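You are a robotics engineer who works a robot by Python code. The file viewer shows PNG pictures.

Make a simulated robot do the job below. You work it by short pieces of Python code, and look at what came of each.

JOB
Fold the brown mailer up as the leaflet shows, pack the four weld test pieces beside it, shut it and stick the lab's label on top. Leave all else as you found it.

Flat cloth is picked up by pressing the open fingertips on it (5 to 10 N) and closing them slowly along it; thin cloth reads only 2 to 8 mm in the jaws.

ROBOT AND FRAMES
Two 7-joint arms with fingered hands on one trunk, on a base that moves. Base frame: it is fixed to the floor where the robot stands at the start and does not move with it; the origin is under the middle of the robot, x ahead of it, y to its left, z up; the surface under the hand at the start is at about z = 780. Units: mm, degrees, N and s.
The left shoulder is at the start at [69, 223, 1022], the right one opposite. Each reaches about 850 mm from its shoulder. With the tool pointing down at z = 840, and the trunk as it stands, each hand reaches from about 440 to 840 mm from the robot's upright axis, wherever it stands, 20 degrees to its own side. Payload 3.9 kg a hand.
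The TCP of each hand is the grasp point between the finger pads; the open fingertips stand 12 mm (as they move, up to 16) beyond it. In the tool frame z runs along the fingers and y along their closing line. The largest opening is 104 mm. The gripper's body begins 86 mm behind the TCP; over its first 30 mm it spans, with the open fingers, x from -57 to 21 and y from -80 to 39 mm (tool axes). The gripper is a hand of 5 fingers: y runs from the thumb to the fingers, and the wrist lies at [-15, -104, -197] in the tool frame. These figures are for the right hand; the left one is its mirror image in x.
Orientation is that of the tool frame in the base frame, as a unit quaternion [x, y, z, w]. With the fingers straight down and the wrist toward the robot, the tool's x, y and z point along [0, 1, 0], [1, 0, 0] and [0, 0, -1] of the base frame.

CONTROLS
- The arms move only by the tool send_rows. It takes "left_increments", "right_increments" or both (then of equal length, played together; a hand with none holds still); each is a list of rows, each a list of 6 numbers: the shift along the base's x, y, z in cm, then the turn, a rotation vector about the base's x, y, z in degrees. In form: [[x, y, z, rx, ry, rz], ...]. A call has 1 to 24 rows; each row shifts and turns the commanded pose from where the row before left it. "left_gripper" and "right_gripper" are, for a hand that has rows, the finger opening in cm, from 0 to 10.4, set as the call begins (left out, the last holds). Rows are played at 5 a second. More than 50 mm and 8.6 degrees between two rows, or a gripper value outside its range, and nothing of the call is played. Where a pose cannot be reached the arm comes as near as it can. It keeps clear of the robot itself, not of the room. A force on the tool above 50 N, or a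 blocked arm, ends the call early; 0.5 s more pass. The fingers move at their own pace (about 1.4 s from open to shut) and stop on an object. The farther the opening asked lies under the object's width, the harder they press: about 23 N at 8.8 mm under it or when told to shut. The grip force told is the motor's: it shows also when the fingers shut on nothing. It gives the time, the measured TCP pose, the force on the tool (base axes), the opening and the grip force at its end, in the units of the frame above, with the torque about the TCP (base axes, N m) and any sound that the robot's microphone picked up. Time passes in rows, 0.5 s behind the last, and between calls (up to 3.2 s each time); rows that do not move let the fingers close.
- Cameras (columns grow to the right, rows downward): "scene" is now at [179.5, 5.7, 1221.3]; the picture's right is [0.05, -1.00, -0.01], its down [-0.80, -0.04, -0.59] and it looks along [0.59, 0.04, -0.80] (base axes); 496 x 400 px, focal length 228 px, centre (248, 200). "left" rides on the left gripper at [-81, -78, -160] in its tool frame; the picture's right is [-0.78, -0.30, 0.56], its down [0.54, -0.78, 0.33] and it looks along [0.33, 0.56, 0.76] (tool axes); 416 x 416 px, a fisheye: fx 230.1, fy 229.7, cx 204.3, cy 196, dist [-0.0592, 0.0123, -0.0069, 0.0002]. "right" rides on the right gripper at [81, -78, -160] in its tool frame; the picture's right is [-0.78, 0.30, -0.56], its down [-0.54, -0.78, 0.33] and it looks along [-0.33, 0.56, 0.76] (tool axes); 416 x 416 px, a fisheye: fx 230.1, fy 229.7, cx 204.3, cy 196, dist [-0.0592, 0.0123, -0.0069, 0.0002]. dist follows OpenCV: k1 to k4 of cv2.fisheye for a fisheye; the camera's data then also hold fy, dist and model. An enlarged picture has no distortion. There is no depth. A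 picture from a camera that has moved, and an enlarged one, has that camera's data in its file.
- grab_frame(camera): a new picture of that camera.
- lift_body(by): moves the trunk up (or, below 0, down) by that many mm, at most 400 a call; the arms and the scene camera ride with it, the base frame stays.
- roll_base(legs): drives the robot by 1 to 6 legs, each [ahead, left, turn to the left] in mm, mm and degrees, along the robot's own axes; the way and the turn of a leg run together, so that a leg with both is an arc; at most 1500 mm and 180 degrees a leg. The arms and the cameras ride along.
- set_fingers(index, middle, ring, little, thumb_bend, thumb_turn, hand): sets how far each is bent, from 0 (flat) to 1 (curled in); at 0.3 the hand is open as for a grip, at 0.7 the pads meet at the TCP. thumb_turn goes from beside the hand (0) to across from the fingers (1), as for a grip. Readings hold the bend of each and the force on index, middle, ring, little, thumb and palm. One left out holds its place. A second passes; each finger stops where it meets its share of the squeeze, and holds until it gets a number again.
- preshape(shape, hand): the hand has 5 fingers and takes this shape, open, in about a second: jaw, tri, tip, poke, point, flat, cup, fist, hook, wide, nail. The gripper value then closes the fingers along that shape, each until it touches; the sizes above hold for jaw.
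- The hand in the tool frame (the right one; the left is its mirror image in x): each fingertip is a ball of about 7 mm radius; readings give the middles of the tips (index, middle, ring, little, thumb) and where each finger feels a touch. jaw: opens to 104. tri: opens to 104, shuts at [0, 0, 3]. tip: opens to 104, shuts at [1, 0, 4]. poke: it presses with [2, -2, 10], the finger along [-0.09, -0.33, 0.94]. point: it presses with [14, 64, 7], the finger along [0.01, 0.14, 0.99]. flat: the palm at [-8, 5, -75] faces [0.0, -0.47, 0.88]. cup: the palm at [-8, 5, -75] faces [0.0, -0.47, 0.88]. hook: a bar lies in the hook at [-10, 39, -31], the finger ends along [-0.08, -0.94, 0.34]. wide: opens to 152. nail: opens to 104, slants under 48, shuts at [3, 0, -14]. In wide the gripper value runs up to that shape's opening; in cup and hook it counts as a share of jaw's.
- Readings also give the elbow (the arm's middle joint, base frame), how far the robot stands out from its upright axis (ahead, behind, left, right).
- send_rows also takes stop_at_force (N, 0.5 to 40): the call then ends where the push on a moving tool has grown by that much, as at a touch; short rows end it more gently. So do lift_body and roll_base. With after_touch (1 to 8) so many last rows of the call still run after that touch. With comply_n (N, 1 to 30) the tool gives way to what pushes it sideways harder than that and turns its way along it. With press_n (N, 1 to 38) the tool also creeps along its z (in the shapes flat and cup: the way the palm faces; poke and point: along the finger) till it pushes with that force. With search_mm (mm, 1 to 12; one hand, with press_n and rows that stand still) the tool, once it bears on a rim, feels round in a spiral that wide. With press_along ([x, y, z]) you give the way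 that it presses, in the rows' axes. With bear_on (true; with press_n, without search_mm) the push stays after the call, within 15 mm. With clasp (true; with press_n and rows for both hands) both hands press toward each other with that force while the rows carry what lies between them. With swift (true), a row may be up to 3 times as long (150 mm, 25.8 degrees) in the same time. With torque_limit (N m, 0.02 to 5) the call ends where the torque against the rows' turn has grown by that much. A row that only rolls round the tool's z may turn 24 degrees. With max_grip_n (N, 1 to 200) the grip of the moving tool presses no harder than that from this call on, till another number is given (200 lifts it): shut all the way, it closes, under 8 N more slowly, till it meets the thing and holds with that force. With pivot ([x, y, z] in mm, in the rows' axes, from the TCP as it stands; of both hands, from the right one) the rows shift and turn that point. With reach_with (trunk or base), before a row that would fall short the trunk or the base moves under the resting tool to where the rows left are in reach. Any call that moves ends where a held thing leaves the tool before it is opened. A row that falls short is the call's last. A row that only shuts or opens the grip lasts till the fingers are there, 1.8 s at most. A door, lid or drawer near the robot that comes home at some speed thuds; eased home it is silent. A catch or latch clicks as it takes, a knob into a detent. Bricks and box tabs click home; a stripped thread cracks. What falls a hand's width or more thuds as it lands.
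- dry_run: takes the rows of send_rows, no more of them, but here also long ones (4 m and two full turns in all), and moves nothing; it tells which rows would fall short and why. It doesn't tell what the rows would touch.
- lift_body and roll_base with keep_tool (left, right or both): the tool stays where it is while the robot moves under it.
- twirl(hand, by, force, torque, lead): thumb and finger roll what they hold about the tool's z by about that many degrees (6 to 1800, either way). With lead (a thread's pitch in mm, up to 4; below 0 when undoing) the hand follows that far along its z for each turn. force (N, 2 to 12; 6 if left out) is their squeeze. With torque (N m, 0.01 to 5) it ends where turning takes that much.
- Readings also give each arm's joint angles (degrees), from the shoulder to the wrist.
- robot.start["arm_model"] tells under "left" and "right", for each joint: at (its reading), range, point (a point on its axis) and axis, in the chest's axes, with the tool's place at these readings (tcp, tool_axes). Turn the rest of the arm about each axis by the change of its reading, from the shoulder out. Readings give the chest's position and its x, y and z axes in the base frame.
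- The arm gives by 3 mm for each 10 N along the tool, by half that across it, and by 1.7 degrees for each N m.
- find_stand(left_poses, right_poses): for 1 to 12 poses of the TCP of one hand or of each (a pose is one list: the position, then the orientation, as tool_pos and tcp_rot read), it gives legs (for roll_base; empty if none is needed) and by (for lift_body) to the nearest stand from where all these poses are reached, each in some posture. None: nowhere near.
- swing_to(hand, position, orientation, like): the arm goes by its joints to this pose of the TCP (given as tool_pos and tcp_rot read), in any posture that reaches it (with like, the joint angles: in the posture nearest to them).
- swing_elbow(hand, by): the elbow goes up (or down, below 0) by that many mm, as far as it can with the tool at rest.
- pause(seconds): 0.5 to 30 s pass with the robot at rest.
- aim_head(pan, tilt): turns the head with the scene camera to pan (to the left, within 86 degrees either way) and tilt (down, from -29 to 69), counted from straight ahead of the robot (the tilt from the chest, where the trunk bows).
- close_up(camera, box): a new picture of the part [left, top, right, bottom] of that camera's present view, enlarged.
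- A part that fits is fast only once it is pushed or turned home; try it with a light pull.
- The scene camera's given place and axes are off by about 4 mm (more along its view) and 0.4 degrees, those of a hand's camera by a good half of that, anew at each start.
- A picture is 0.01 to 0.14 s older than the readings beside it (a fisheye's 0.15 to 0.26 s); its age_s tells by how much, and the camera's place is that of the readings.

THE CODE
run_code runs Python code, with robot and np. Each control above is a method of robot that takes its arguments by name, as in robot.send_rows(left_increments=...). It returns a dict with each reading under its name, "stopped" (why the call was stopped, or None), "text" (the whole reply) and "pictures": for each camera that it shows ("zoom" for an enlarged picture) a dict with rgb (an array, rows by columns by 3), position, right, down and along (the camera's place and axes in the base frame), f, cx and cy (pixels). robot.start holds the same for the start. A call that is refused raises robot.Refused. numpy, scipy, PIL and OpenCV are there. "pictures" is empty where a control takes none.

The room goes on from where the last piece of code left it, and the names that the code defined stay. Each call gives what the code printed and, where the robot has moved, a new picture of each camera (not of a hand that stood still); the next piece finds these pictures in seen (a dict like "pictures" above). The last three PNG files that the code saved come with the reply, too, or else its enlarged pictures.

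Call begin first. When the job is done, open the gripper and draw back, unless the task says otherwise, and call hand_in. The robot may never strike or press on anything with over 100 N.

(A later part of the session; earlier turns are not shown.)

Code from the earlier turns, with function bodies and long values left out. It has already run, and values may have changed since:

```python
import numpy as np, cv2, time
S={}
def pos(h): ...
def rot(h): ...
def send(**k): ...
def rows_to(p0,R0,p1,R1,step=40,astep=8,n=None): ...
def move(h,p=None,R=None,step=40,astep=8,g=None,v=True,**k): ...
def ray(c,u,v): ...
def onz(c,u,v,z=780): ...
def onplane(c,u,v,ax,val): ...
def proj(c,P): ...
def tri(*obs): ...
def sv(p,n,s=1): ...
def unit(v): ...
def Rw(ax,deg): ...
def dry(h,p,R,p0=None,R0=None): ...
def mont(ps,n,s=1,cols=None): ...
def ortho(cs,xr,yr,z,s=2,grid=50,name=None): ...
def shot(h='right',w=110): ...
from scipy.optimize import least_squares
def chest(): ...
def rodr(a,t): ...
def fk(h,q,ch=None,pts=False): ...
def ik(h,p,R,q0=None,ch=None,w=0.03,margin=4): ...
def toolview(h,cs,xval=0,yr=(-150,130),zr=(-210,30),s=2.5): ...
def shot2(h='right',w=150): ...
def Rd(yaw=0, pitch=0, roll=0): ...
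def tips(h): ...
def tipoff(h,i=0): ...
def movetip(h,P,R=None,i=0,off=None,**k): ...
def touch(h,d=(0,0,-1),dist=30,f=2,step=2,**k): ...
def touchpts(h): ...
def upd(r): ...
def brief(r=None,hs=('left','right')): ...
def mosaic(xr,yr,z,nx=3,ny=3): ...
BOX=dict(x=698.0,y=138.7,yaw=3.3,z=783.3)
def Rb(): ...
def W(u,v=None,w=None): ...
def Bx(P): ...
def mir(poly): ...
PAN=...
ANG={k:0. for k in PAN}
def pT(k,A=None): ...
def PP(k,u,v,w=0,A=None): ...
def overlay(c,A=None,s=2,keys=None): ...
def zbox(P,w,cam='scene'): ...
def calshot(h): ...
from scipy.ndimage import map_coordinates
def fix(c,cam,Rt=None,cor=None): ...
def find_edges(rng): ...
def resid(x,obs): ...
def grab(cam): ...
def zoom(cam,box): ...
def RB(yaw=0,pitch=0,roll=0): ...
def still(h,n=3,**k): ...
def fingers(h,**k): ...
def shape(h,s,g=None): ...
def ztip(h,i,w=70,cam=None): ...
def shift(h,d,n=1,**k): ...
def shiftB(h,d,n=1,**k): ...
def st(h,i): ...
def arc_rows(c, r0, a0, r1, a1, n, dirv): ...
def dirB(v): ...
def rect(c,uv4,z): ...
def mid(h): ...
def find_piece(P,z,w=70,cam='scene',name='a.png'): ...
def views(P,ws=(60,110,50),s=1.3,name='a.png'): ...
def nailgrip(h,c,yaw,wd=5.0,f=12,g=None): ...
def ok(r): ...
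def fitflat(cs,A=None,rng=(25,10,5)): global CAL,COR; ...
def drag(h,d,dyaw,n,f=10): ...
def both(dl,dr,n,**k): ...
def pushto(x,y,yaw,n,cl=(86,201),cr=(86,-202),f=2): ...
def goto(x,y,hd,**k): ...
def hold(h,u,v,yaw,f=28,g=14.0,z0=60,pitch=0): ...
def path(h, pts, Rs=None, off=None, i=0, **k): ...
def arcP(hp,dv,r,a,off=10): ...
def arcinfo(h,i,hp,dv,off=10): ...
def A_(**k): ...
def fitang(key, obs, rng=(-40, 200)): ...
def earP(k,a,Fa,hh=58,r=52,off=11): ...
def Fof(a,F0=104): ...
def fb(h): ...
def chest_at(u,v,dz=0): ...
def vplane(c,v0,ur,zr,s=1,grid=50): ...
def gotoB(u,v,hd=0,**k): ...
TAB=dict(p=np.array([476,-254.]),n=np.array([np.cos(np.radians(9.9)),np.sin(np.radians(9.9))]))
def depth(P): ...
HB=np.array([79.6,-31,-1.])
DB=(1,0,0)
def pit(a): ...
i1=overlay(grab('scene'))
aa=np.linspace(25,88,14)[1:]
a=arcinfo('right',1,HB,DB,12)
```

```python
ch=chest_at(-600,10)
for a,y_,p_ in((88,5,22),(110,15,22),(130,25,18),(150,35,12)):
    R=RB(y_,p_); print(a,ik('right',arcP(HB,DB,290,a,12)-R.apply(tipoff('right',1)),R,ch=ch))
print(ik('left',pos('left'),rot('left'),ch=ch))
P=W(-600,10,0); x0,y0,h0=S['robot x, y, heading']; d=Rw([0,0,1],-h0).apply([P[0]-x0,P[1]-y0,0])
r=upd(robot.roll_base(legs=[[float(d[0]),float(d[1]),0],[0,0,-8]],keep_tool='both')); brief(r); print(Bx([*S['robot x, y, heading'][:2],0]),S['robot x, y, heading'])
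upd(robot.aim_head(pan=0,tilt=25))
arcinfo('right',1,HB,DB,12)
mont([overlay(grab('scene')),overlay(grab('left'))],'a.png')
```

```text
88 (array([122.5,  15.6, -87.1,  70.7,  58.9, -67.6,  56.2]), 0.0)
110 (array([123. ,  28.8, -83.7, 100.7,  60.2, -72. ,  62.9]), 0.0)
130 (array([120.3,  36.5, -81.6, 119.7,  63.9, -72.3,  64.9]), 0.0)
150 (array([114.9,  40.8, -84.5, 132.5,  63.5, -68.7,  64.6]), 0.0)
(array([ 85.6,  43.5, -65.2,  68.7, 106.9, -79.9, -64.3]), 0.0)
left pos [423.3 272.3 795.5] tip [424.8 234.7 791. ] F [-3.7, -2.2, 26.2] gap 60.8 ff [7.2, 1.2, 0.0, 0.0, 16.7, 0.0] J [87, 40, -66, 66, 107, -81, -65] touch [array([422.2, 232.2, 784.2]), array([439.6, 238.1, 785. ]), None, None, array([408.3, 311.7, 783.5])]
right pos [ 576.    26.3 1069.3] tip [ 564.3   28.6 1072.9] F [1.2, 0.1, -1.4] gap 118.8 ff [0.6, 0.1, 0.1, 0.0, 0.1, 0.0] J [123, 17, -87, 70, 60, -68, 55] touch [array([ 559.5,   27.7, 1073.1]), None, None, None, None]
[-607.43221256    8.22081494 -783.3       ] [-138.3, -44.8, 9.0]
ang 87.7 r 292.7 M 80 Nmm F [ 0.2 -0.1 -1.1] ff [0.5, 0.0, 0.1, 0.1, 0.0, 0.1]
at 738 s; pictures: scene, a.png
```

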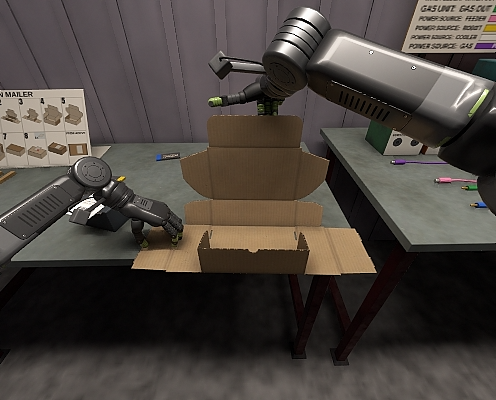

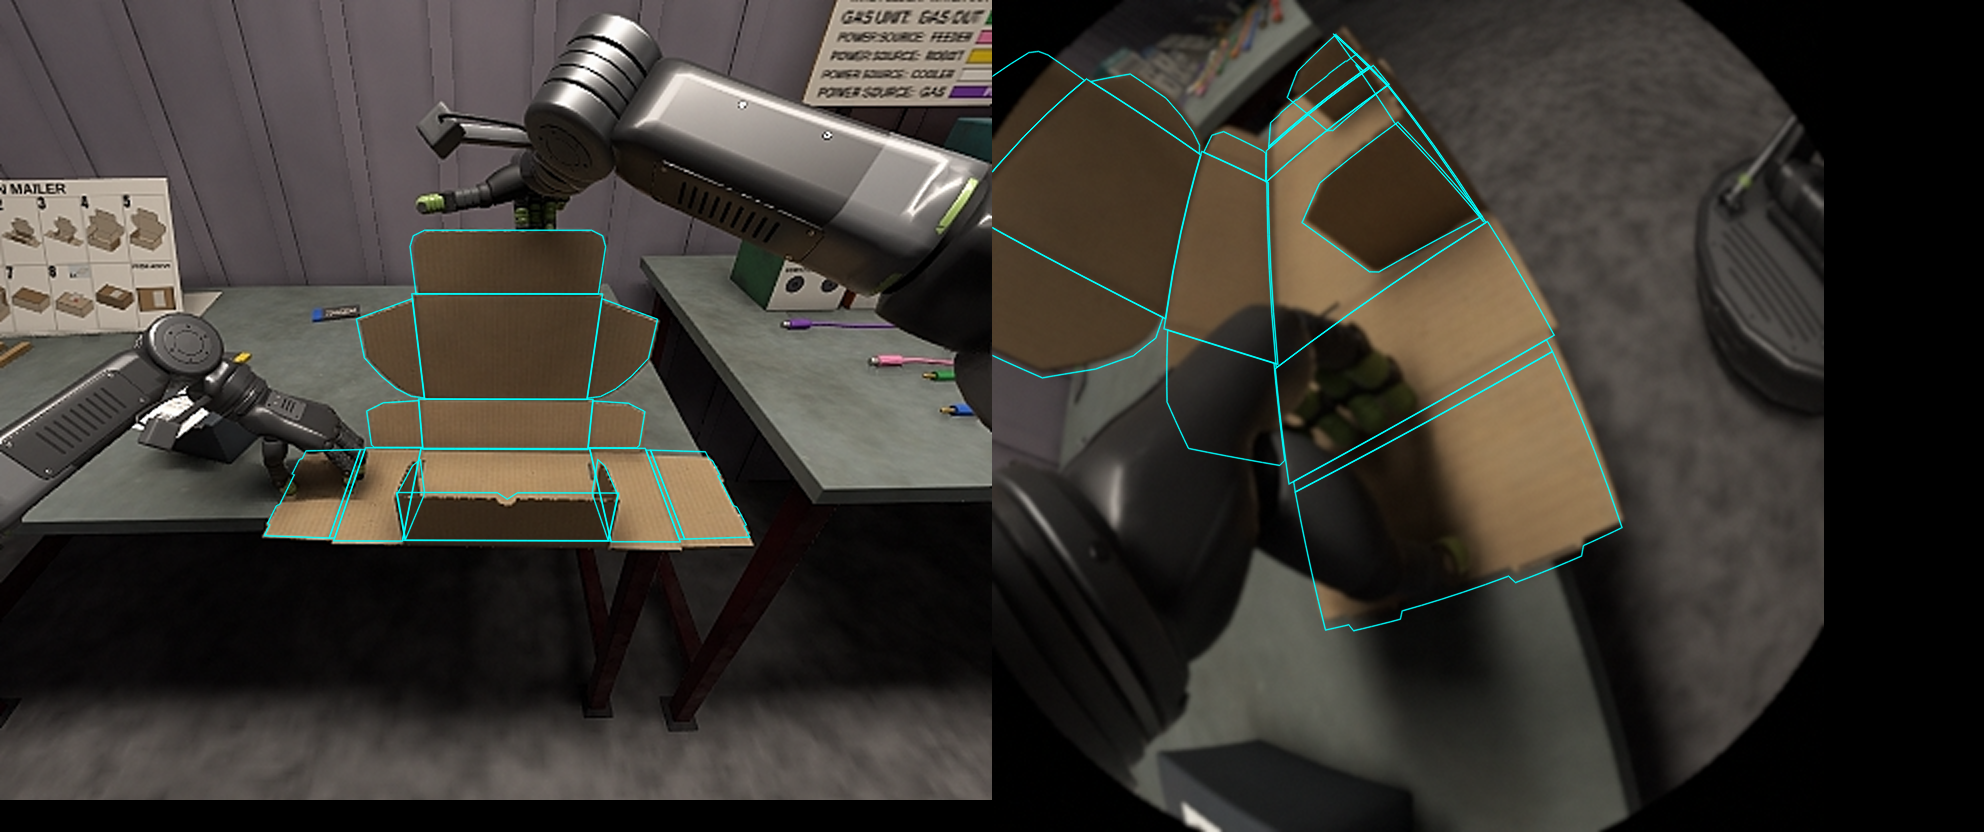

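```python
BOX.update(x=BOX['x']-4,y=BOX['y']-2.5,yaw=BOX['yaw']-1.0)
def RBk(a): return RB(np.interp(a,[88,150],[5,35]),np.interp(a,[88,110,150],[22,22,10]))
for a0,a1 in((88,110),(110,130),(130,145)):
    aa=np.linspace(a0,a1,6)[1:]
    ok(path('right',[arcP(HB,DB,288,a,12) for a in aa],Rs=[RBk(a) for a in aa],i=1)); upd(robot.pause(seconds=.5)); a=arcinfo('right',1,HB,DB,12)
ANG.update(B=a-8,L=9,T=3); brief(None,('left',))
i1=overlay(grab('left'))
aa=np.linspace(145,84,14)[1:]
ok(path('right',[arcP(HB,DB,290+max(0,100-a),a,12) for a in aa],Rs=[RBk(a) for a in aa],i=1)); a=arcinfo('right',1,HB,DB,12)
ANG.update(B=100,L=0,T=0)
mont([i1,overlay(grab('left'))],'a.png')
```

```text
ang 109.5 r 287.7 M 178 Nmm F [ 0.7  0.  -0.2] ff [0.5, 0.1, 0.0, 0.0, 0.1, 0.1]
ang 130.2 r 287.9 M 281 Nmm F [ 1.1 -0.2  0.2] ff [0.5, 0.0, 0.0, 0.0, 0.1, 0.1]
ang 145.0 r 289.4 M 113 Nmm F [0.5 0.  0.1] ff [0.8, 0.0, 0.0, 0.0, 0.0, 0.1]
left pos [423.4 271.9 795.5] tip [424.9 234.3 790.9] F [-2.0, -2.2, 25.1] gap 60.6 ff [7.9, 0.8, 0.3, 0.1, 16.7, 0.0] J [87, 40, -67, 65, 107, -80, -65] touch [array([422. , 232.3, 784.4]), array([438.4, 238.2, 784.8]), None, None, array([407.7, 310.6, 783.3])]
ang 84.0 r 307.2 M -167 Nmm F [-0.6 -0.  -0.4] ff [0.1, 0.0, 0.0, 0.1, 0.1, 0.0]
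at 749 s; pictures: scene, right, a.png
```

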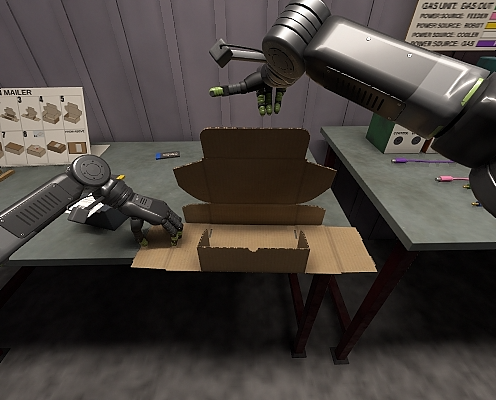

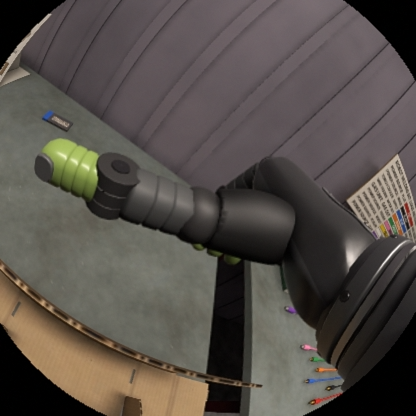

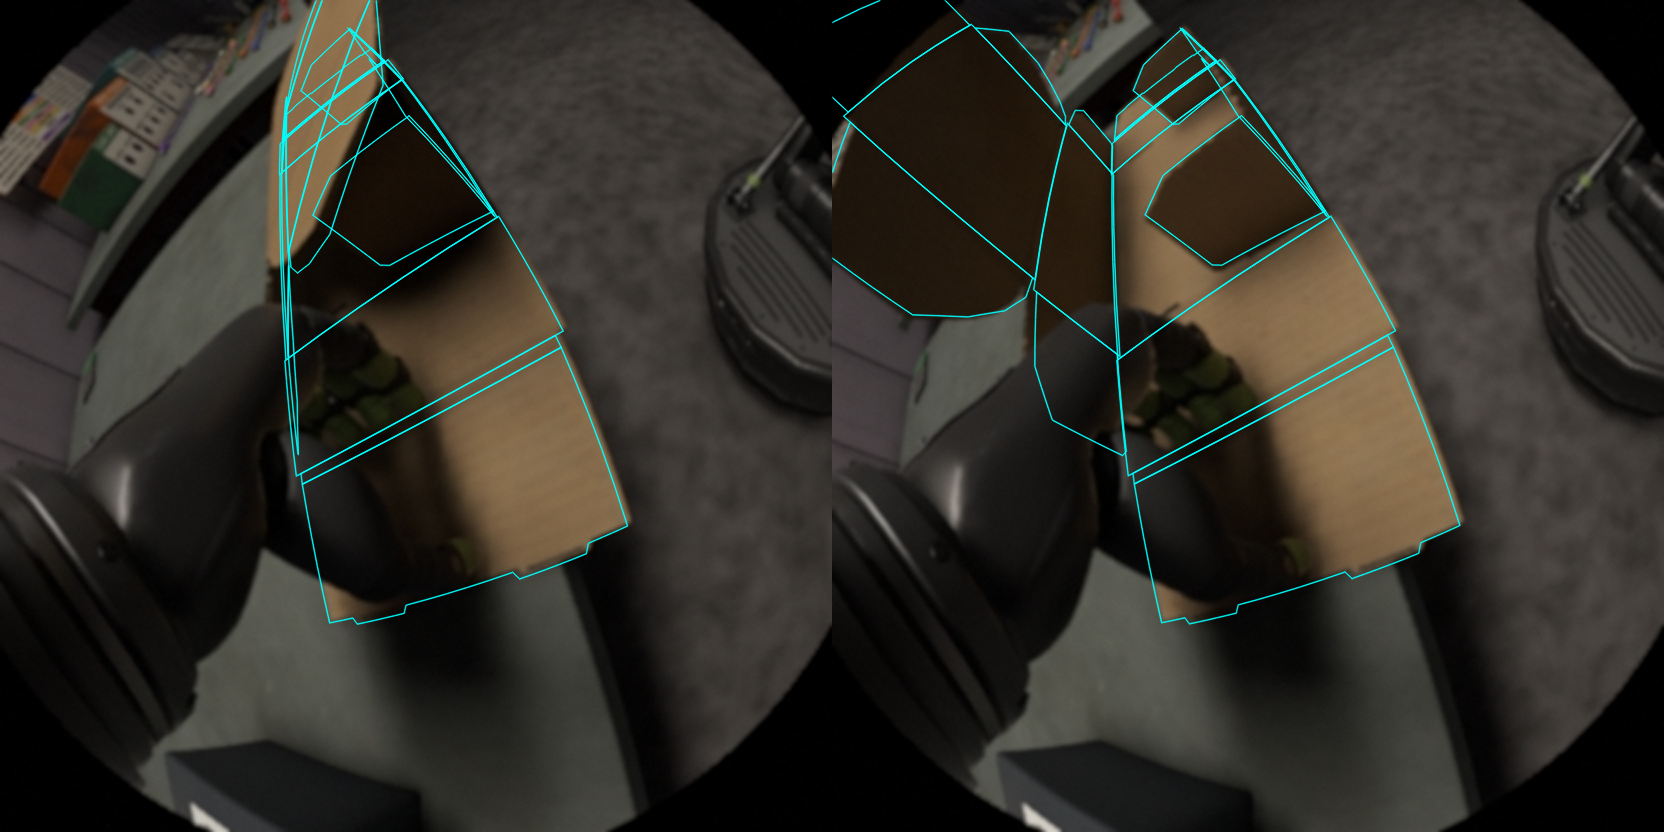

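```python
from scipy.spatial import cKDTree
from matplotlib.path import Path as MPath
```

```text
Traceback (most recent call last):
  File "code79", line 3, in <module>
    from matplotlib.path import Path as MPath
ModuleNotFoundError: No module named 'matplotlib'
at 749 s; pictures: none, as the robot has not moved
```

```python
from scipy.spatial import cKDTree
MCP=np.array([[8,33,-80],[-11,37,-79],[-29,33,-77],[-45,26,-76.]]); FL=[(47,26,15),(47,28,17),(45,27,16),(37,23,15)]
def finger_pts(i,tip):
    L=FL[i]; m=MCP[i]
    def f(x):
        a=[x[0],x[0]-x[1],x[0]-1.9*x[1]]; P=[m[1:]]
        for l,t in zip(L,a): P.append(P[-1]+l*np.array([np.sin(t),np.cos(t)]))
        return np.array(P)
    best=min((least_squares(lambda x:np.r_[f(x)[-1]-tip[1:],.3*x[1]],[a0,b0],bounds=([-1,0],[1.5,1.7])) for a0,b0 in((.5,.3),(0,1.2))),key=lambda s:s.cost)
    P=f(best.x); P[-1]=tip[1:]
    return np.c_[np.linspace(m[0],tip[0],4),P]
def thumb_pts(tip):
    b=np.array([0,-25,-98.]); d=tip-b; D=np.linalg.norm(d); e=d/D
    n=np.array([.3,-1,.55]) ; n=unit(n-(n@e)*e); L=(48,33,21)
    def f(x):
        P=[np.zeros(2)]
        for l,t in zip(L,[x[0],x[0]-x[1],x[0]-2.3*x[1]]): P.append(P[-1]+l*np.array([np.cos(t),np.sin(t)]))
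        return np.array(P)
    s=least_squares(lambda x:f(x)[-1]-[D,0],[.3,.3],bounds=([0,0],[2,1.5])); P=f(s.x)
    Q=b+np.outer(P[:,0],e)+np.outer(P[:,1],n); Q[-1]=tip; return Q
def hand_model(h,ft=None):
    ft=np.array(S[h+'_fingertips'] if ft is None else ft,float).copy()
    if h=='left': ft[:,0]*=-1
    sp=[]
    def cap(a,b,r,name,r2=None):
        a=np.array(a,float);b=np.array(b,float); n=max(2,int(np.linalg.norm(b-a)/5)+1)
        for t in np.linspace(0,1,n): sp.append((*(a+(b-a)*t),r+((r2 or r)-r)*t,name))
    for i in range(4):
        P=finger_pts(i,ft[i]); cap(P[0],P[1],8.5,10*i+1); cap(P[1],P[2],7.5,10*i+2); cap(P[2],P[3],7,10*i+3)
    P=thumb_pts(ft[4]); cap(P[0],P[1],14,41,11); cap(P[1],P[2],8.5,42); cap(P[2],P[3],8,43)
    for x in(8,-5,-18,-31,-43): cap((x,26,-84),(x*.6-8,-45,-120),13,50,16)
    cap((-15,-58,-138),(-15,-68,-152),35,60); cap((-15,-100,-192),(-15,-104,-197),47,70); cap((86,-88,-172),(88,-90,-175),24,80); cap((10,-75,-155),(81,-85,-170),9,81)
    M=np.array(sp)
    if h=='left': M[:,0]*=-1
    return M
def hand_world(M,p,R): return np.c_[R.apply(M[:,:3])+p,M[:,3:]]
PPTS={}
for k in PAN:
    poly=np.array(PAN[k][3],np.float32); lo=poly.min(0);hi=poly.max(0)
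    pts=[(u,v) for u in np.arange(lo[0],hi[0],4) for v in np.arange(lo[1],hi[1],4) if cv2.pointPolygonTest(poly,(float(u),float(v)),False)>=0]
    for a,b in zip(poly,np.roll(poly,-1,0)): pts+=[tuple(a+(b-a)*t) for t in np.linspace(0,1,max(2,int(np.linalg.norm(b-a)/2.5)))]
    PPTS[k]=np.c_[np.array(pts),np.full(len(pts),-1.4)]
def cloud(A=None,keys=None):
    P=[];N=[]
    for k in (keys or PAN):
        R_,t=pT(k,A); P.append(W(PPTS[k]@R_.T+t)); N+=[k]*len(PPTS[k])
    return cKDTree(np.vstack(P)),N
NAMES={1:'i1',2:'i2',3:'i3',11:'m1',12:'m2',13:'m3',21:'r1',22:'r2',23:'r3',31:'l1',32:'l2',33:'l3',41:'t1',42:'t2',43:'t3',50:'palm',60:'flange',70:'wrist',80:'cam',81:'bracket'}
def tabv(P): return (np.array(P)[...,:2]-TAB['p'])@np.array([-TAB['n'][1],TAB['n'][0]])
def env_clear(H):
    d=(H[:,:2]-TAB['p'])@TAB['n']; t=tabv(H)
    def boxd(lo,hi):
        Q=np.c_[d,t,H[:,2]]; return np.linalg.norm(np.maximum(0,np.maximum(np.array(lo)-Q,Q-np.array(hi))),axis=1)-H[:,3]
    return {'table':boxd([0,0,745],[720,1600,780.5]),'neigh':boxd([-30,-1500,820],[720,-58,862]),'disp':boxd([60,635,780],[225,800,880])}
def clear(H,cl,skip=(),other=None,env=True,top=3):
    m=~np.isin(H[:,4],skip); Hh=H[m]; tr,N=cl; d,j=tr.query(Hh[:,:3]); d=d-Hh[:,3]-1.4; res={}
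    for dd,jj,nm in zip(d,j,Hh[:,4]):
        if dd<25:
            key=(NAMES[int(nm)],N[jj]); res[key]=min(res.get(key,99),dd)
    if env:
        for k,v in env_clear(Hh).items(): res[(NAMES[int(Hh[v.argmin(),4])],k)]=v.min()
    if other is not None:
        D=np.linalg.norm(H[:,None,:3]-other[None,:,:3],axis=2)-H[:,None,3]-other[None,:,3]; a,b=np.unravel_index(D.argmin(),D.shape); res[(NAMES[int(H[a,4])],'o_'+NAMES[int(other[b,4])])]=D.min()
    return [(k[0]+'-'+k[1],round(float(v),1)) for k,v in sorted(res.items(),key=lambda x:x[1])[:top]]
def cur(h): return hand_world(hand_model(h),pos(h),rot(h))
def drawhand(im,c,H,s=2,col=(255,0,255)):
    uv=(proj(c,H[:,:3])+.5)*s-.5; dist=np.linalg.norm(H[:,:3]-c['position'],axis=1)
    mask=np.zeros(im.shape[:2],np.uint8)
    for (u,v),r_,dd in zip(uv,H[:,3],dist): cv2.circle(mask,(int(u),int(v)),int(r_/dd*c['f']*s),255,-1)
    cs_,_=cv2.findContours(mask,cv2.RETR_LIST,cv2.CHAIN_APPROX_NONE); cv2.drawContours(im,cs_,-1,col,1); return im
shiftB('right',[0,0,30],2); move('right',W(-60,-200,330),RB(45,10),v=False); shape('right','point'); move('right',W(-40,-200,170),RB(70,20),v=False)
FT_POINT=np.array(S['right_fingertips'])
z1=zbox(pos('right')+[0,0,70],190); z2=zbox(pos('left')+[0,0,70],150)
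mont([drawhand(overlay(z1),z1,cur('right')),drawhand(overlay(z2),z2,cur('left'))],'a.png')
```

```text
at 755 s; pictures: scene, right, a.png
```

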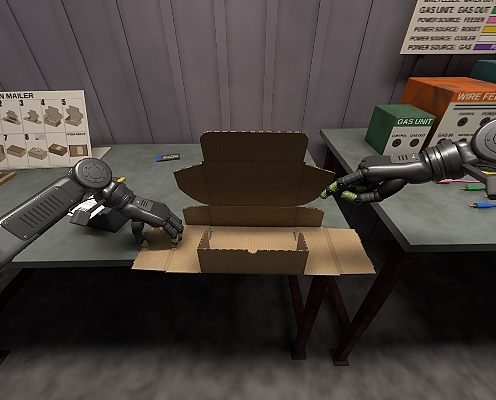

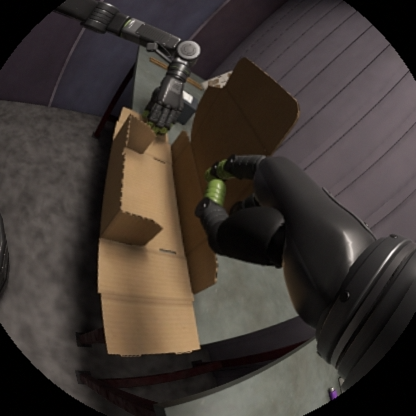

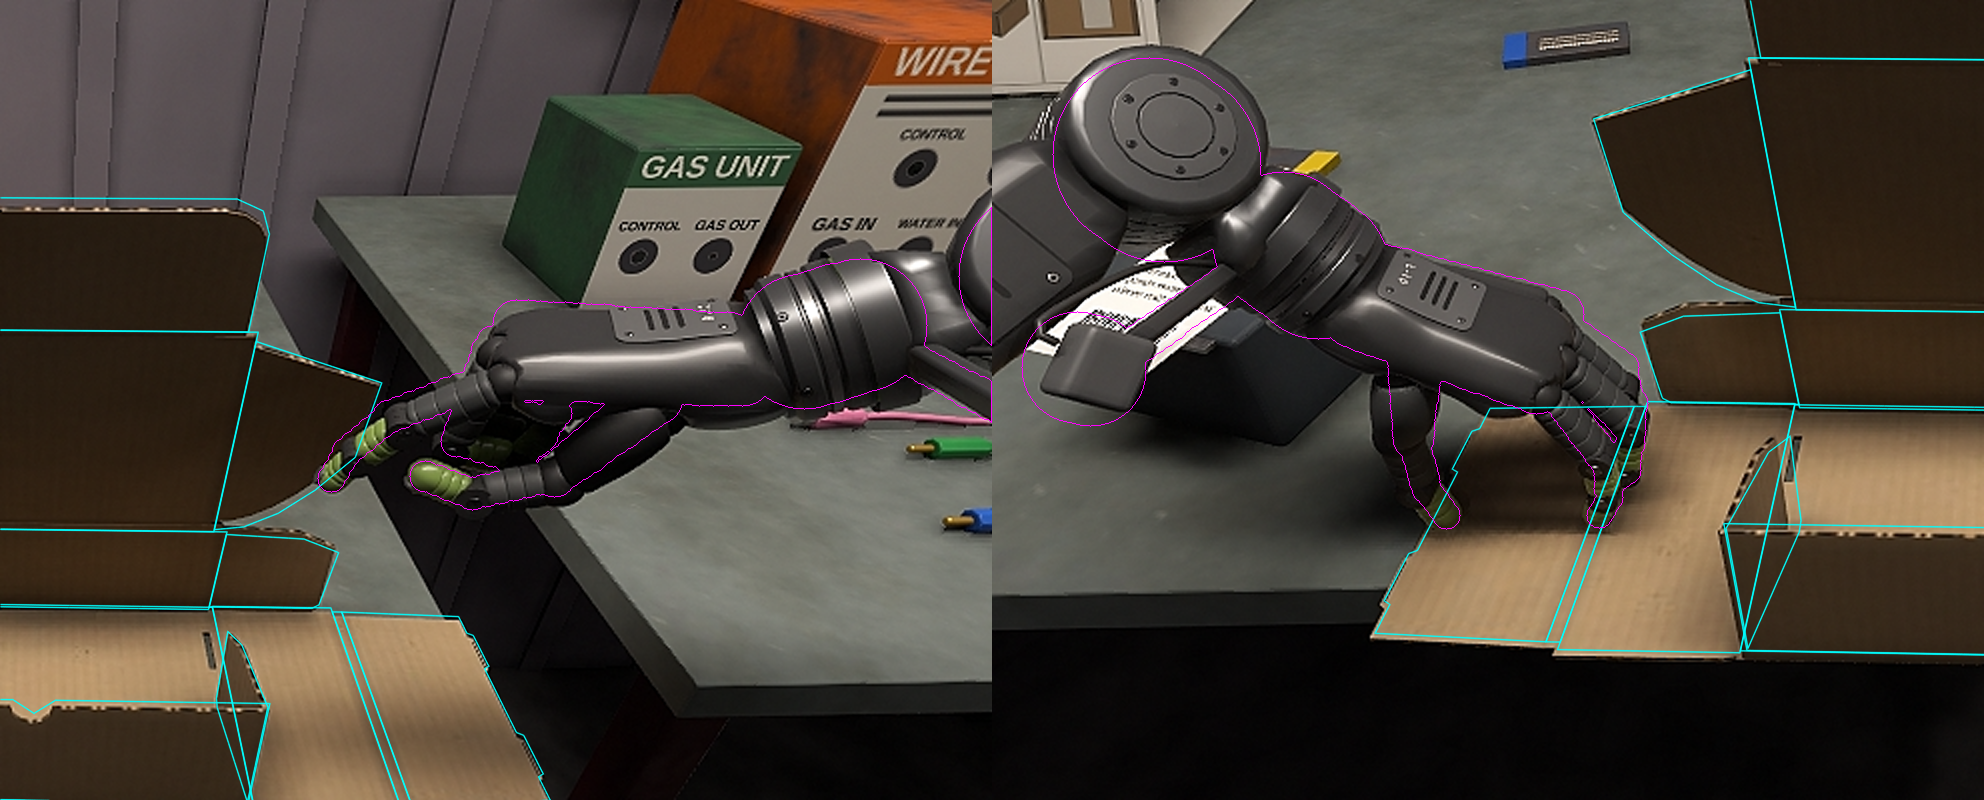

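```python
import itertools
def minclear(H,cl,skip=(),other=None,env=True):
    m=~np.isin(H[:,4],skip); Hh=H[m]; d=(cl[0].query(Hh[:,:3],distance_upper_bound=80)[0]-Hh[:,3]-1.4).min()
    if env: d=min(d,min(v.min() for v in env_clear(Hh).values()))
    if other is not None:
        dd,j=other[0].query(H[:,:3],k=3); d=min(d,(dd-H[:,3:4]-other[1][j,3]).min())
    return d
_hm=hand_model
def hand_model(h,ft=None):
    M=_hm(h,ft); M[M[:,4]==70,3]=54; return M
FT_JAW=lambda w,h='right':np.array([[6,w/2+7,4],[-11,w/2+7,4],[-27,w/2+7,0],[-43,w/2+7,-15],[0,-w/2-7,2.5]])*([1,1,1] if h=='right' else [-1,1,1])
ML=hand_model('left',FT_JAW(80,'left'))
for u in(12,16,20):
    HL=hand_world(ML,W(u,30,11.5),RB(-90)); print(u,clear(HL,cloud(A_(B=90,L=0),keys=[k for k in PAN if k!='base']),skip=(),env=False,top=4))
HL=hand_world(ML,W(14,30,11.5),RB(-90)); OL=(cKDTree(HL[:,:3]),HL)
MR=hand_model('right',FT_POINT)
def plan(stages,M,off,cands,skip,other=None,cap=9,wsm=0.02,verbose=True):
    # stages: list of (cloud, function(c)->tip point); cands: list of (yaw,pitch,roll,...)
    C=np.array(cands,float); Rs=[RB(*c[:3]) for c in C]; cost=[]
    for cl,fp in stages:
        cost.append([-min(cap,minclear(hand_world(M,fp(c)-R.apply(off),R),cl,skip,other)) for c,R in zip(C,Rs)])
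    cost=np.array(cost); cost=cost+np.maximum(0,cost+3)*3
    D=((C[:,None]-C[None])**2).sum(2)*wsm/10; acc=cost[0]; back=[]
    for k in range(1,len(stages)):
        T=acc[:,None]+D; back.append(T.argmin(0)); acc=T.min(0)+cost[k]
    j=[int(acc.argmin())]
    for b in back[::-1]: j.append(int(b[j[-1]]))
    j=j[::-1]; out=[]
    for (cl,fp),jj in zip(stages,j):
        out.append((fp(C[jj]),Rs[jj],C[jj]))
        if verbose: print(C[jj],Bx(fp(C[jj])).round(),clear(hand_world(M,fp(C[jj])-Rs[jj].apply(off),Rs[jj]),cl,skip,None if other is None else other[1]))
    return out
t0=time.time()
EA=[-10,10,30,50,70,90,110,130,143]
stages=[(cloud(A_(B=90,L=0,EBr=max(a,0))),(lambda c,a=a:earP('EBr',a,90,hh=c[3],r=55,off=9))) for a in EA]
cands=list(itertools.product(range(0,111,10),(0,10,20,30,40),(-20,0,20),(45,58)))
PL=plan(stages,MR,FT_POINT[0],cands,(3,),OL); print(time.time()-t0)
```

```text
12 [('wrist-Wl', -2.4), ('palm-L', 10.6), ('l1-L', 13.1), ('l1-B', 13.3)]
16 [('wrist-Wl', -6.4), ('palm-L', 6.6), ('l1-L', 9.1), ('l1-B', 9.3)]
20 [('wrist-Wl', -10.4), ('palm-L', 2.6), ('l1-L', 5.1), ('l1-B', 5.3)]
[90. 20. 20. 58.] [  97. -173.   57.] [('i2-EBr', 15.0), ('flange-neigh', 15.9), ('t3-EBr', 17.8)]
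[90. 20. 20. 58.] [  78. -176.   57.] [('i2-EBr', 6.1), ('flange-neigh', 15.9), ('t3-EBr', 17.0)]
[80. 20. 20. 58.] [  59. -172.   57.] [('i2-EBr', 6.5), ('flange-neigh', 15.9), ('t3-EBr', 20.2)]
[60. 20. 20. 58.] [  43. -162.   57.] [('i2-EBr', 6.5), ('flange-neigh', 17.2), ('t3-EBr', 20.2)]
[40. 30. 20. 58.] [  31. -147.   57.] [('i2-EBr', 7.0), ('t3-EBr', 19.2), ('flange-neigh', 24.4)]
[40. 40. 20. 58.] [  25. -129.   57.] [('i2-EBr', 9.0), ('l2-Ir', 22.5), ('l3-Ir', 23.0)]
[40. 40. 20. 58.] [  25. -109.   57.] [('t3-EFr', 9.0), ('i2-EBr', 9.3), ('t2-EFr', 15.1)]
[60. 30.  0. 58.] [ 32. -91.  57.] [('i2-EBr', 4.8), ('t3-EFr', 7.4), ('t2-EFr', 17.3)]
[ 60.  30. -20.  58.] [ 40. -82.  57.] [('i2-EBr', 5.7), ('t3-EFr', 6.9), ('t2-EFr', 10.1)]
8.003262758255005
at 755 s; pictures: none, as the robot has not moved
```

```python
ANG.update(B=98,L=6,F=91)
shape('right','jaw',6.2); 
gotoB(-520,10,0,keep_tool='left')
hold('right',-10,-205,65,f=20,z0=120)
shift('left',[0,0,140],5); shape('left','jaw',8.0)
off=(tipoff('left',1)+tipoff('left',4))/2
ok(movetip('left',W(-40,200,150),RB(-90),off=off,v=False))
ok(movetip('left',W(-40,30,130),RB(-90),off=off,v=False))
ok(movetip('left',W(-35,30,40),RB(-90),off=off,v=False,step=20)); fb('left')
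ok(movetip('left',W(22,30,22),RB(-90),off=off,v=False,step=8)); fb('left')
touch('left',dist=20,f=3,step=1.5)
r=still('left',8,press_n=24,bear_on=True,press_along=[0,0,-1]); brief(r,('left',))
ANG.update(B=90,L=0)
mont([overlay(zbox(W(0,0,100),260)),overlay(grab('right'))],'a.png')
```

```text
base [-56.9, -24.8, 7.6]
right pos [ 473.6 -168.9  794.2] tip [ 479.7 -130.6  790.3] F [-0.2, -2.3, 20.5] gap 62.2 ff [2.6, 6.7, 0.1, 0.0, 10.6, 0.0] J [88, 61, -78, 104, 99, -58, -27] touch [array([ 478.1, -126.6,  782.6]), array([ 492.7, -136.1,  783.7]), None, None, array([ 455.6, -209.4,  782.7])]
tip [-43.3 -13.2  39.6] F [ 0.4  0.5 -0.6] ff [0.0, 0.0, 0.0, 0.1, 0.0, 0.1]
tip [  9.4 -19.8  20.6] F [ 0.1 -0.7 -0.5] ff [0.0, 0.0, 0.1, 0.1, 0.0, 0.0]
left pos [473.1  61.1 794.6] tip [473.2  13.3 792.1] F [-3.2, 5.3, 24.5] gap 79.0 ff [0.0, 14.1, 0.0, 0.0, 10.8, 0.0] J [85, 26, -70, 85, 95, -70, -38] touch [None, array([487. ,  16.3, 782.7]), None, None, array([462. , 115.8, 783.7])]
at 785 s; pictures: scene, right, left, a.png
```

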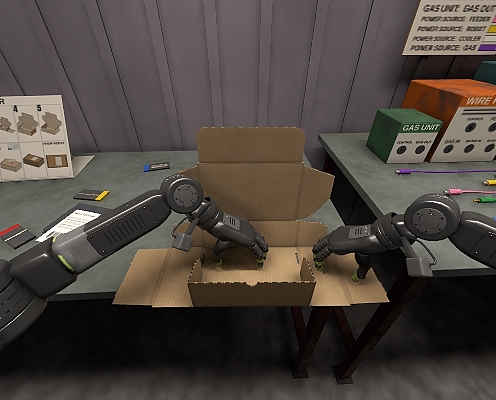

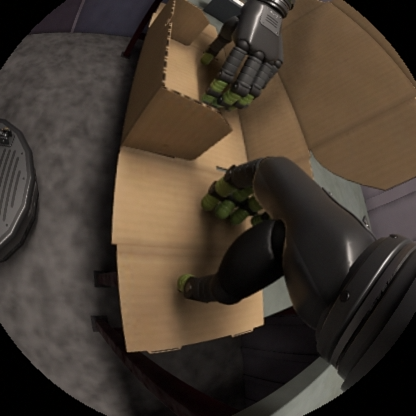

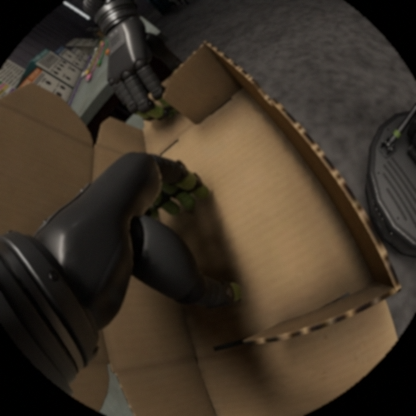

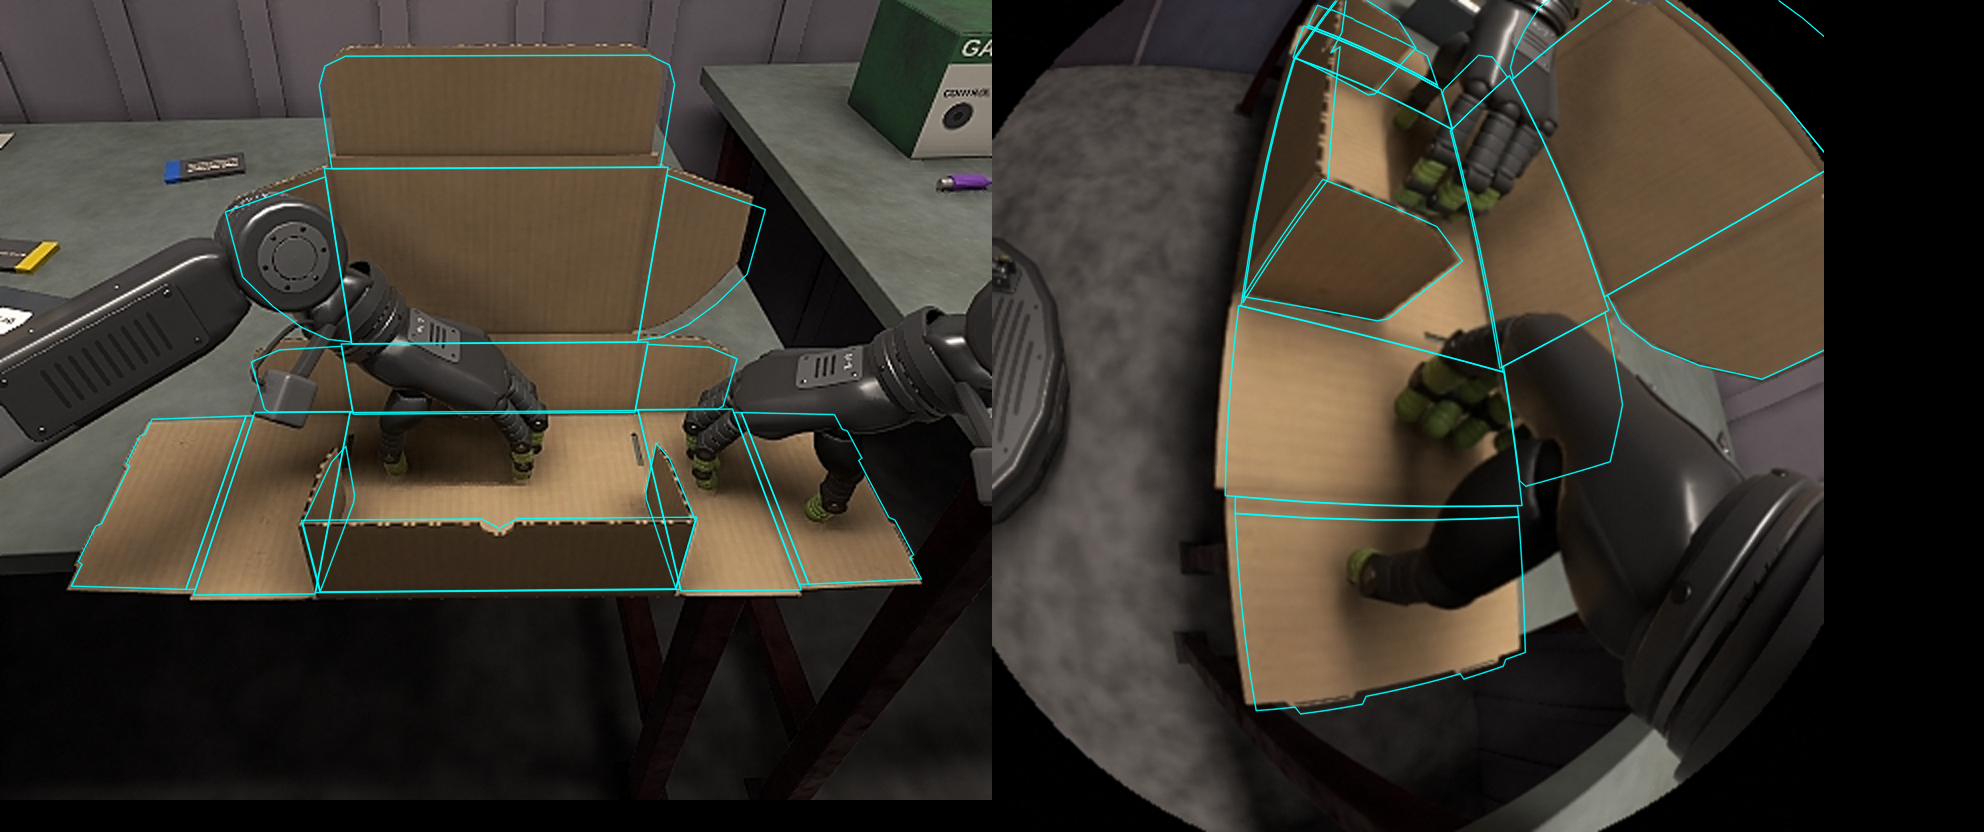

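```python
def on_hinge(k,a,b):
    for kk in PAN:
        if kk==k or PAN[kk][0]==k:
            par,p,ax,_=PAN[kk]
            if par is None: continue
            n=np.array([-ax[1],ax[0]],float)
            if abs((np.array(a)-p)@n)<.6 and abs((np.array(b)-p)@n)<.6: return True
    return False
EDG={}
for k in PAN:
    poly=PAN[k][3]; L=[]
    for a,b in zip(poly,poly[1:]+poly[:1]):
        a=np.array(a);b=np.array(b); l=np.linalg.norm(b-a)
        if l<20 or on_hinge(k,a,b): continue
        for t in np.arange(5,l-4,9)/l: L.append([*(a+(b-a)*t),*((b-a)/l)])
    if L: EDG[k]=np.array(L)
def visible(P,own,cpos,A):
    vis=np.ones(len(P),bool); Pb=Bx(P); cb=Bx(cpos)
    for k in PAN:
        R_,t=pT(k,A); q=(Pb-t)@R_; o=(cb-t)@R_; den=(o[2]-q[:,2]); den[np.abs(den)<1e-6]=1e-6
        s=(-1.4-q[:,2])/den; X=q+(o-q)*s[:,None]; poly=np.array(PAN[k][3],np.float32); dist=np.linalg.norm(o-q,axis=1)*s
        for j in np.where((dist>4)&(s<1)&(own!=k)&vis)[0]:
            if cv2.pointPolygonTest(poly,(float(X[j,0]),float(X[j,1])),True)>-1.5: vis[j]=False
    return vis
def arm_spheres(h):
    tp,tR,P=fk(h,S[h+'_joint angles'],pts=True); L=[]
    for a,b,r_ in((P[1],P[3],62),(P[3],P[5],52)):
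        for t in np.linspace(0,1,14): L.append([*(a+(b-a)*t),r_,90])
    return np.vstack([cur(h),L])
def epts(A,keys):
    P=[];D=[];own=[]
    for k in keys:
        R_,t=pT(k,A); E=EDG[k]; P.append(W(np.c_[E[:,:2],np.full(len(E),-1.0)]@R_.T+t)); D.append(Rb().apply(np.c_[E[:,2:],np.zeros(len(E))]@R_.T)); own+=[k]*len(E)
    return np.vstack(P),np.vstack(D),np.array(own)
def fit(cs,free=(),pose=True,rngs=(10,6,3.5),keys=None,verbose=True):
    keys=[k for k in (keys or EDG) if k in EDG]; SP=np.vstack([arm_spheres('left'),arm_spheres('right')]); free=list(free)
    ims=[cv2.GaussianBlur(np.sqrt(np.array(c['rgb']).astype(np.float32)),(0,0),1.0) for c in cs]
    for rg in rngs:
        P,D,own=epts(ANG,keys); ob=[]
        for c,im in zip(cs,ims):
            o=c['position']; dirs=P-o; dist=np.linalg.norm(dirs,axis=1); dirs/=dist[:,None]
            vis=visible(P,own,o,ANG)&(dirs@c['along']>.35)
            Q=SP[np.linalg.norm(SP[:,:3]-o,axis=1)>SP[:,3]+12]; tq=dirs@(Q[:,:3]-o).T; perp=np.sqrt(np.maximum(0,((Q[:,:3]-o)**2).sum(1)[None]-tq**2))
            vis&=~((perp<Q[:,3][None]+3)&(tq>0)&(tq<dist[:,None])).any(1)
            J=np.where(vis)[0]
            if not len(J): continue
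            uv=proj(c,P[J]); tg=proj(c,P[J]+D[J])-uv; tg/=np.linalg.norm(tg,axis=1)[:,None]+1e-9; nn=np.c_[-tg[:,1],tg[:,0]]; sc=c['f']/dist[J]
            ts=np.linspace(-rg,rg,41); U=uv[:,None]+nn[:,None]*(ts[None,:,None]*sc[:,None,None])
            okk=(U.min((1,2))>2)&(U[...,0].max(1)<im.shape[1]-3)&(U[...,1].max(1)<im.shape[0]-3)
            V=sum(np.stack([map_coordinates(im[...,ch],[U[...,1]+e*tg[:,1:2]*sc[:,None],U[...,0]+e*tg[:,0:1]*sc[:,None]],order=1,mode='nearest') for ch in range(3)],-1) for e in(-3,0,3))/3
            V=np.concatenate([V*.5,1.5*(V[...,0:1]-V[...,2:3])],-1); G=np.linalg.norm(np.gradient(V,axis=1),axis=2)/(ts[1]-ts[0]); kb=(G*np.exp(-(ts/rg)**2*.7)).argmax(1); okk&=G.max(1)>.2
            ob.append((c,J[okk],U[np.arange(len(J)),kb][okk],nn[okk],sc[okk]))
        x0=np.array([BOX['x'],BOX['y'],BOX['yaw']]+[ANG[k] for k in free],float)
        def f(x):
            if pose: BOX.update(x=float(x[0]),y=float(x[1]),yaw=float(x[2]))
            ANG.update({k:float(a) for k,a in zip(free,x[3:])}); P_=epts(ANG,keys)[0]
            return np.concatenate([((proj(c,P_[J])-U)*nn).sum(1)/sc for c,J,U,nn,sc in ob if len(J)]+[(x-x0)*.15])
        s=least_squares(f,x0,loss='cauchy',f_scale=max(1,rg/4),diff_step=None,x_scale=1.0); f(s.x)
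    if verbose: print('n',len(s.fun),'med',np.median(np.abs(s.fun)).round(2),{k:round(v,1) for k,v in BOX.items()},{k:round(ANG[k],1) for k in free})
def look(w=240,ctr=(0,0,90)):
    cs=[zbox(W(*ctr),w)]
    for h in('left','right'):
        c=grab(h); uv=proj(c,W(*ctr))[0]; cs.append(c)
    return cs
def show(cs,name='a.png'):
    a=overlay(cs[0]); b=[overlay(c,s=1.2) for c in cs[1:3]]
    mont([a],name) if not b else sv({'rgb':np.hstack([np.pad(a,((0,998-a.shape[0]),(0,0),(0,0))),np.vstack([x[:499,:499] for x in b])])},name)
ANG.update(B=82,L=2)
cs=look(); fit(cs,['B','L','F','EFl','EFr','T']); show(cs)
```

```text
n 423 med 0.65 {'x': 456.5, 'y': 33.0, 'yaw': 7.3, 'z': 783.3} {'B': 79.8, 'L': 6.7, 'F': 92.2, 'EFl': 98.2, 'EFr': 94.6, 'T': -0.7}
at 785 s; pictures: a.png
```

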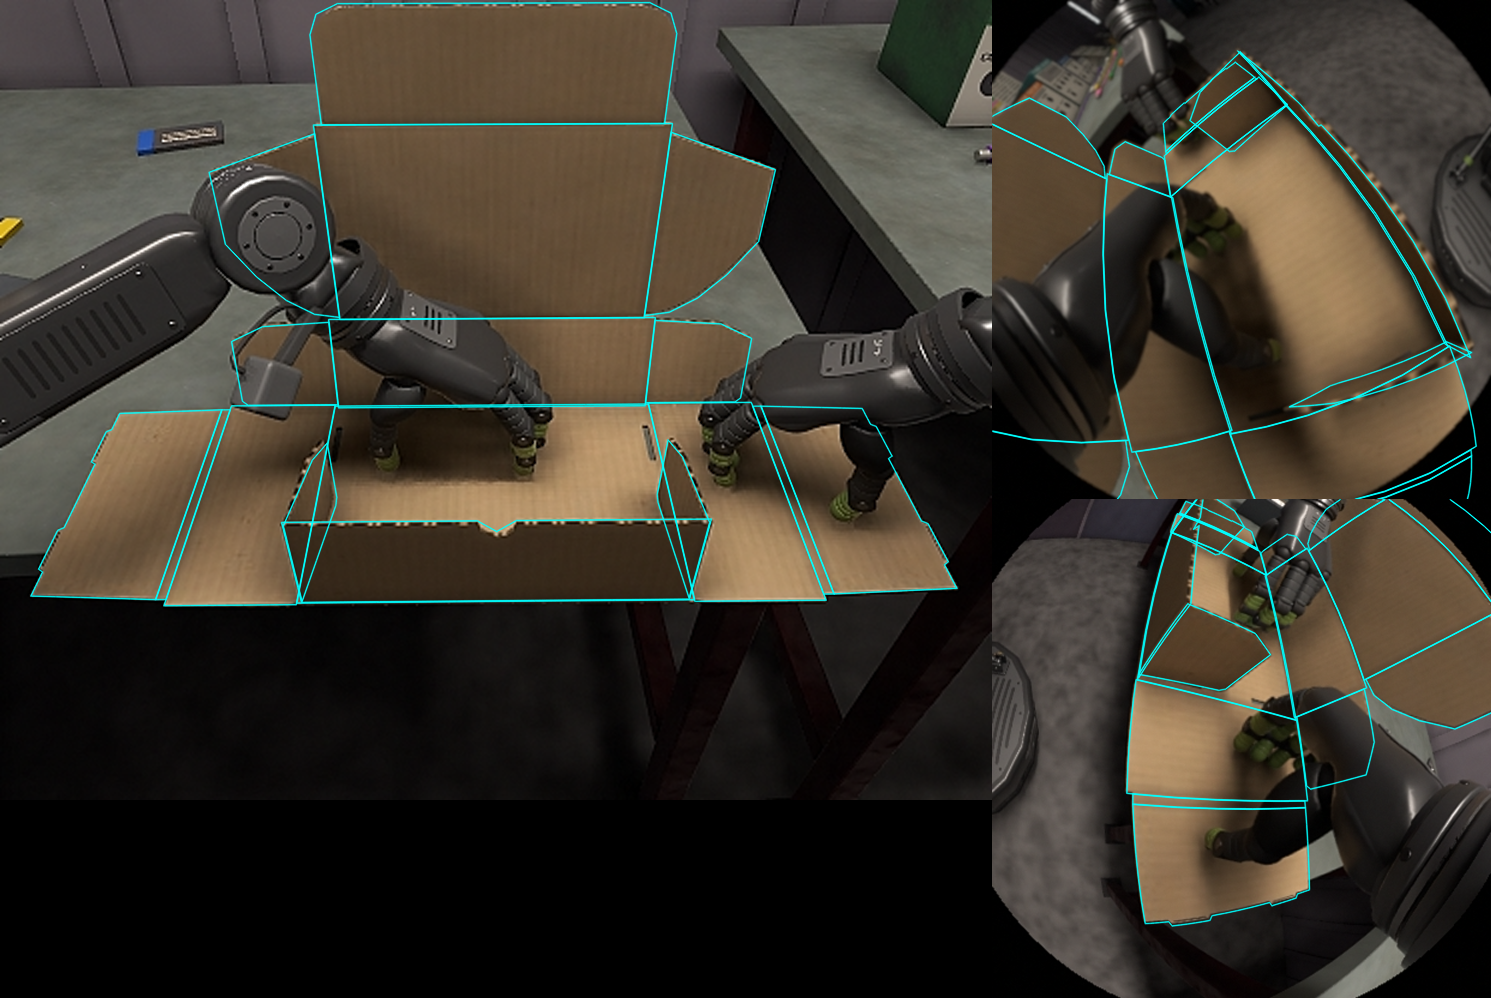

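```python
shiftB('right',[-10,0,70],3); shape('right','point')
MR=hand_model('right'); off=tipoff('right',0); HL=cur('left'); OL=(cKDTree(HL[:,:3]),HL)
Bq=82
stages=[(cloud(A_(B=Bq,L=5,EBr=max(a,0))),(lambda c,a=a:earP('EBr',a,Bq,hh=c[3],r=55,off=9))) for a in [-14]+EA[1:]]
PL=plan(stages,MR,off,cands,(3,),OL,wsm=.03)
q=None
for P,R,c_ in PL:
    q,e=ik('right',P-R.apply(off),R,q); print(q,e,fk('right',q,pts=True)[2][3].round())
```

```text
[90. 20. 20. 58.] [ 109. -172.   54.] [('flange-neigh', 12.8), ('i2-EBr', 16.6), ('t3-EBr', 17.1)]
[90. 20. 20. 58.] [  86. -176.   57.] [('i2-EBr', 4.2), ('t3-EBr', 15.6), ('flange-neigh', 15.9)]
[80. 20. 20. 58.] [  67. -172.   59.] [('i2-EBr', 4.9), ('t3-EBr', 18.3), ('flange-neigh', 18.5)]
[70. 20. 20. 58.] [  51. -162.   62.] [('i2-EBr', 5.5), ('flange-neigh', 21.5), ('t3-EBr', 21.6)]
[50. 30. 20. 58.] [  39. -147.   63.] [('wrist-neigh', 6.7), ('i2-EBr', 7.0), ('t3-EBr', 21.3)]
[40. 40. 20. 58.] [  33. -129.   64.] [('i2-EBr', 9.1), ('t3-EBr', 24.5), ('l2-table', 29.9)]
[40. 40. 20. 58.] [  34. -109.   64.] [('t3-EFr', 9.7), ('i2-EBr', 10.0), ('t2-EFr', 14.2)]
[50. 30.  0. 58.] [ 41. -91.  63.] [('t3-EFr', 6.7), ('i2-EBr', 6.7), ('t2-EFr', 8.5)]
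[ 60.  30. -20.  58.] [ 49. -82.  62.] [('i2-EBr', 7.6), ('t3-EFr', 11.4), ('t2-EFr', 11.5)]
[  93.8   19.5  -61.7    7.4  118.6 -106.8  -84.6] 22.4 [ 360. -290.  985.]
[  93.7   20.2  -61.9    7.3  118.8 -109.2  -84.9] 5.4 [ 359. -293.  985.]
[ 80.9  41.2 -57.3  52.2 125.3 -89.6 -61.2] 0.0 [ 306. -408.  938.]
[ 74.   52.1 -55.8  74.2 125.9 -73.3 -48.6] 0.0 [ 263. -459.  929.]
[ 59.9  68.5 -56.6 104.3 126.  -31.8 -35.5] 0.0 [ 183. -520.  937.]
[ 38.6  67.1 -43.3 117.5  82.1  -9.8   3.2] 0.2 [ 151. -522.  901.]
[ 34.6  61.4 -37.2 118.6  68.8 -15.3  13.1] 0.0 [ 152. -507.  872.]
[ 49.9  58.5 -41.8 114.5  79.2 -34.2 -12.1] 0.0 [ 196. -492.  885.]
[ 53.2  55.7 -43.2 111.   83.1 -34.6 -38.2] 0.0 [ 210. -480.  882.]
at 788 s; pictures: scene, right
```

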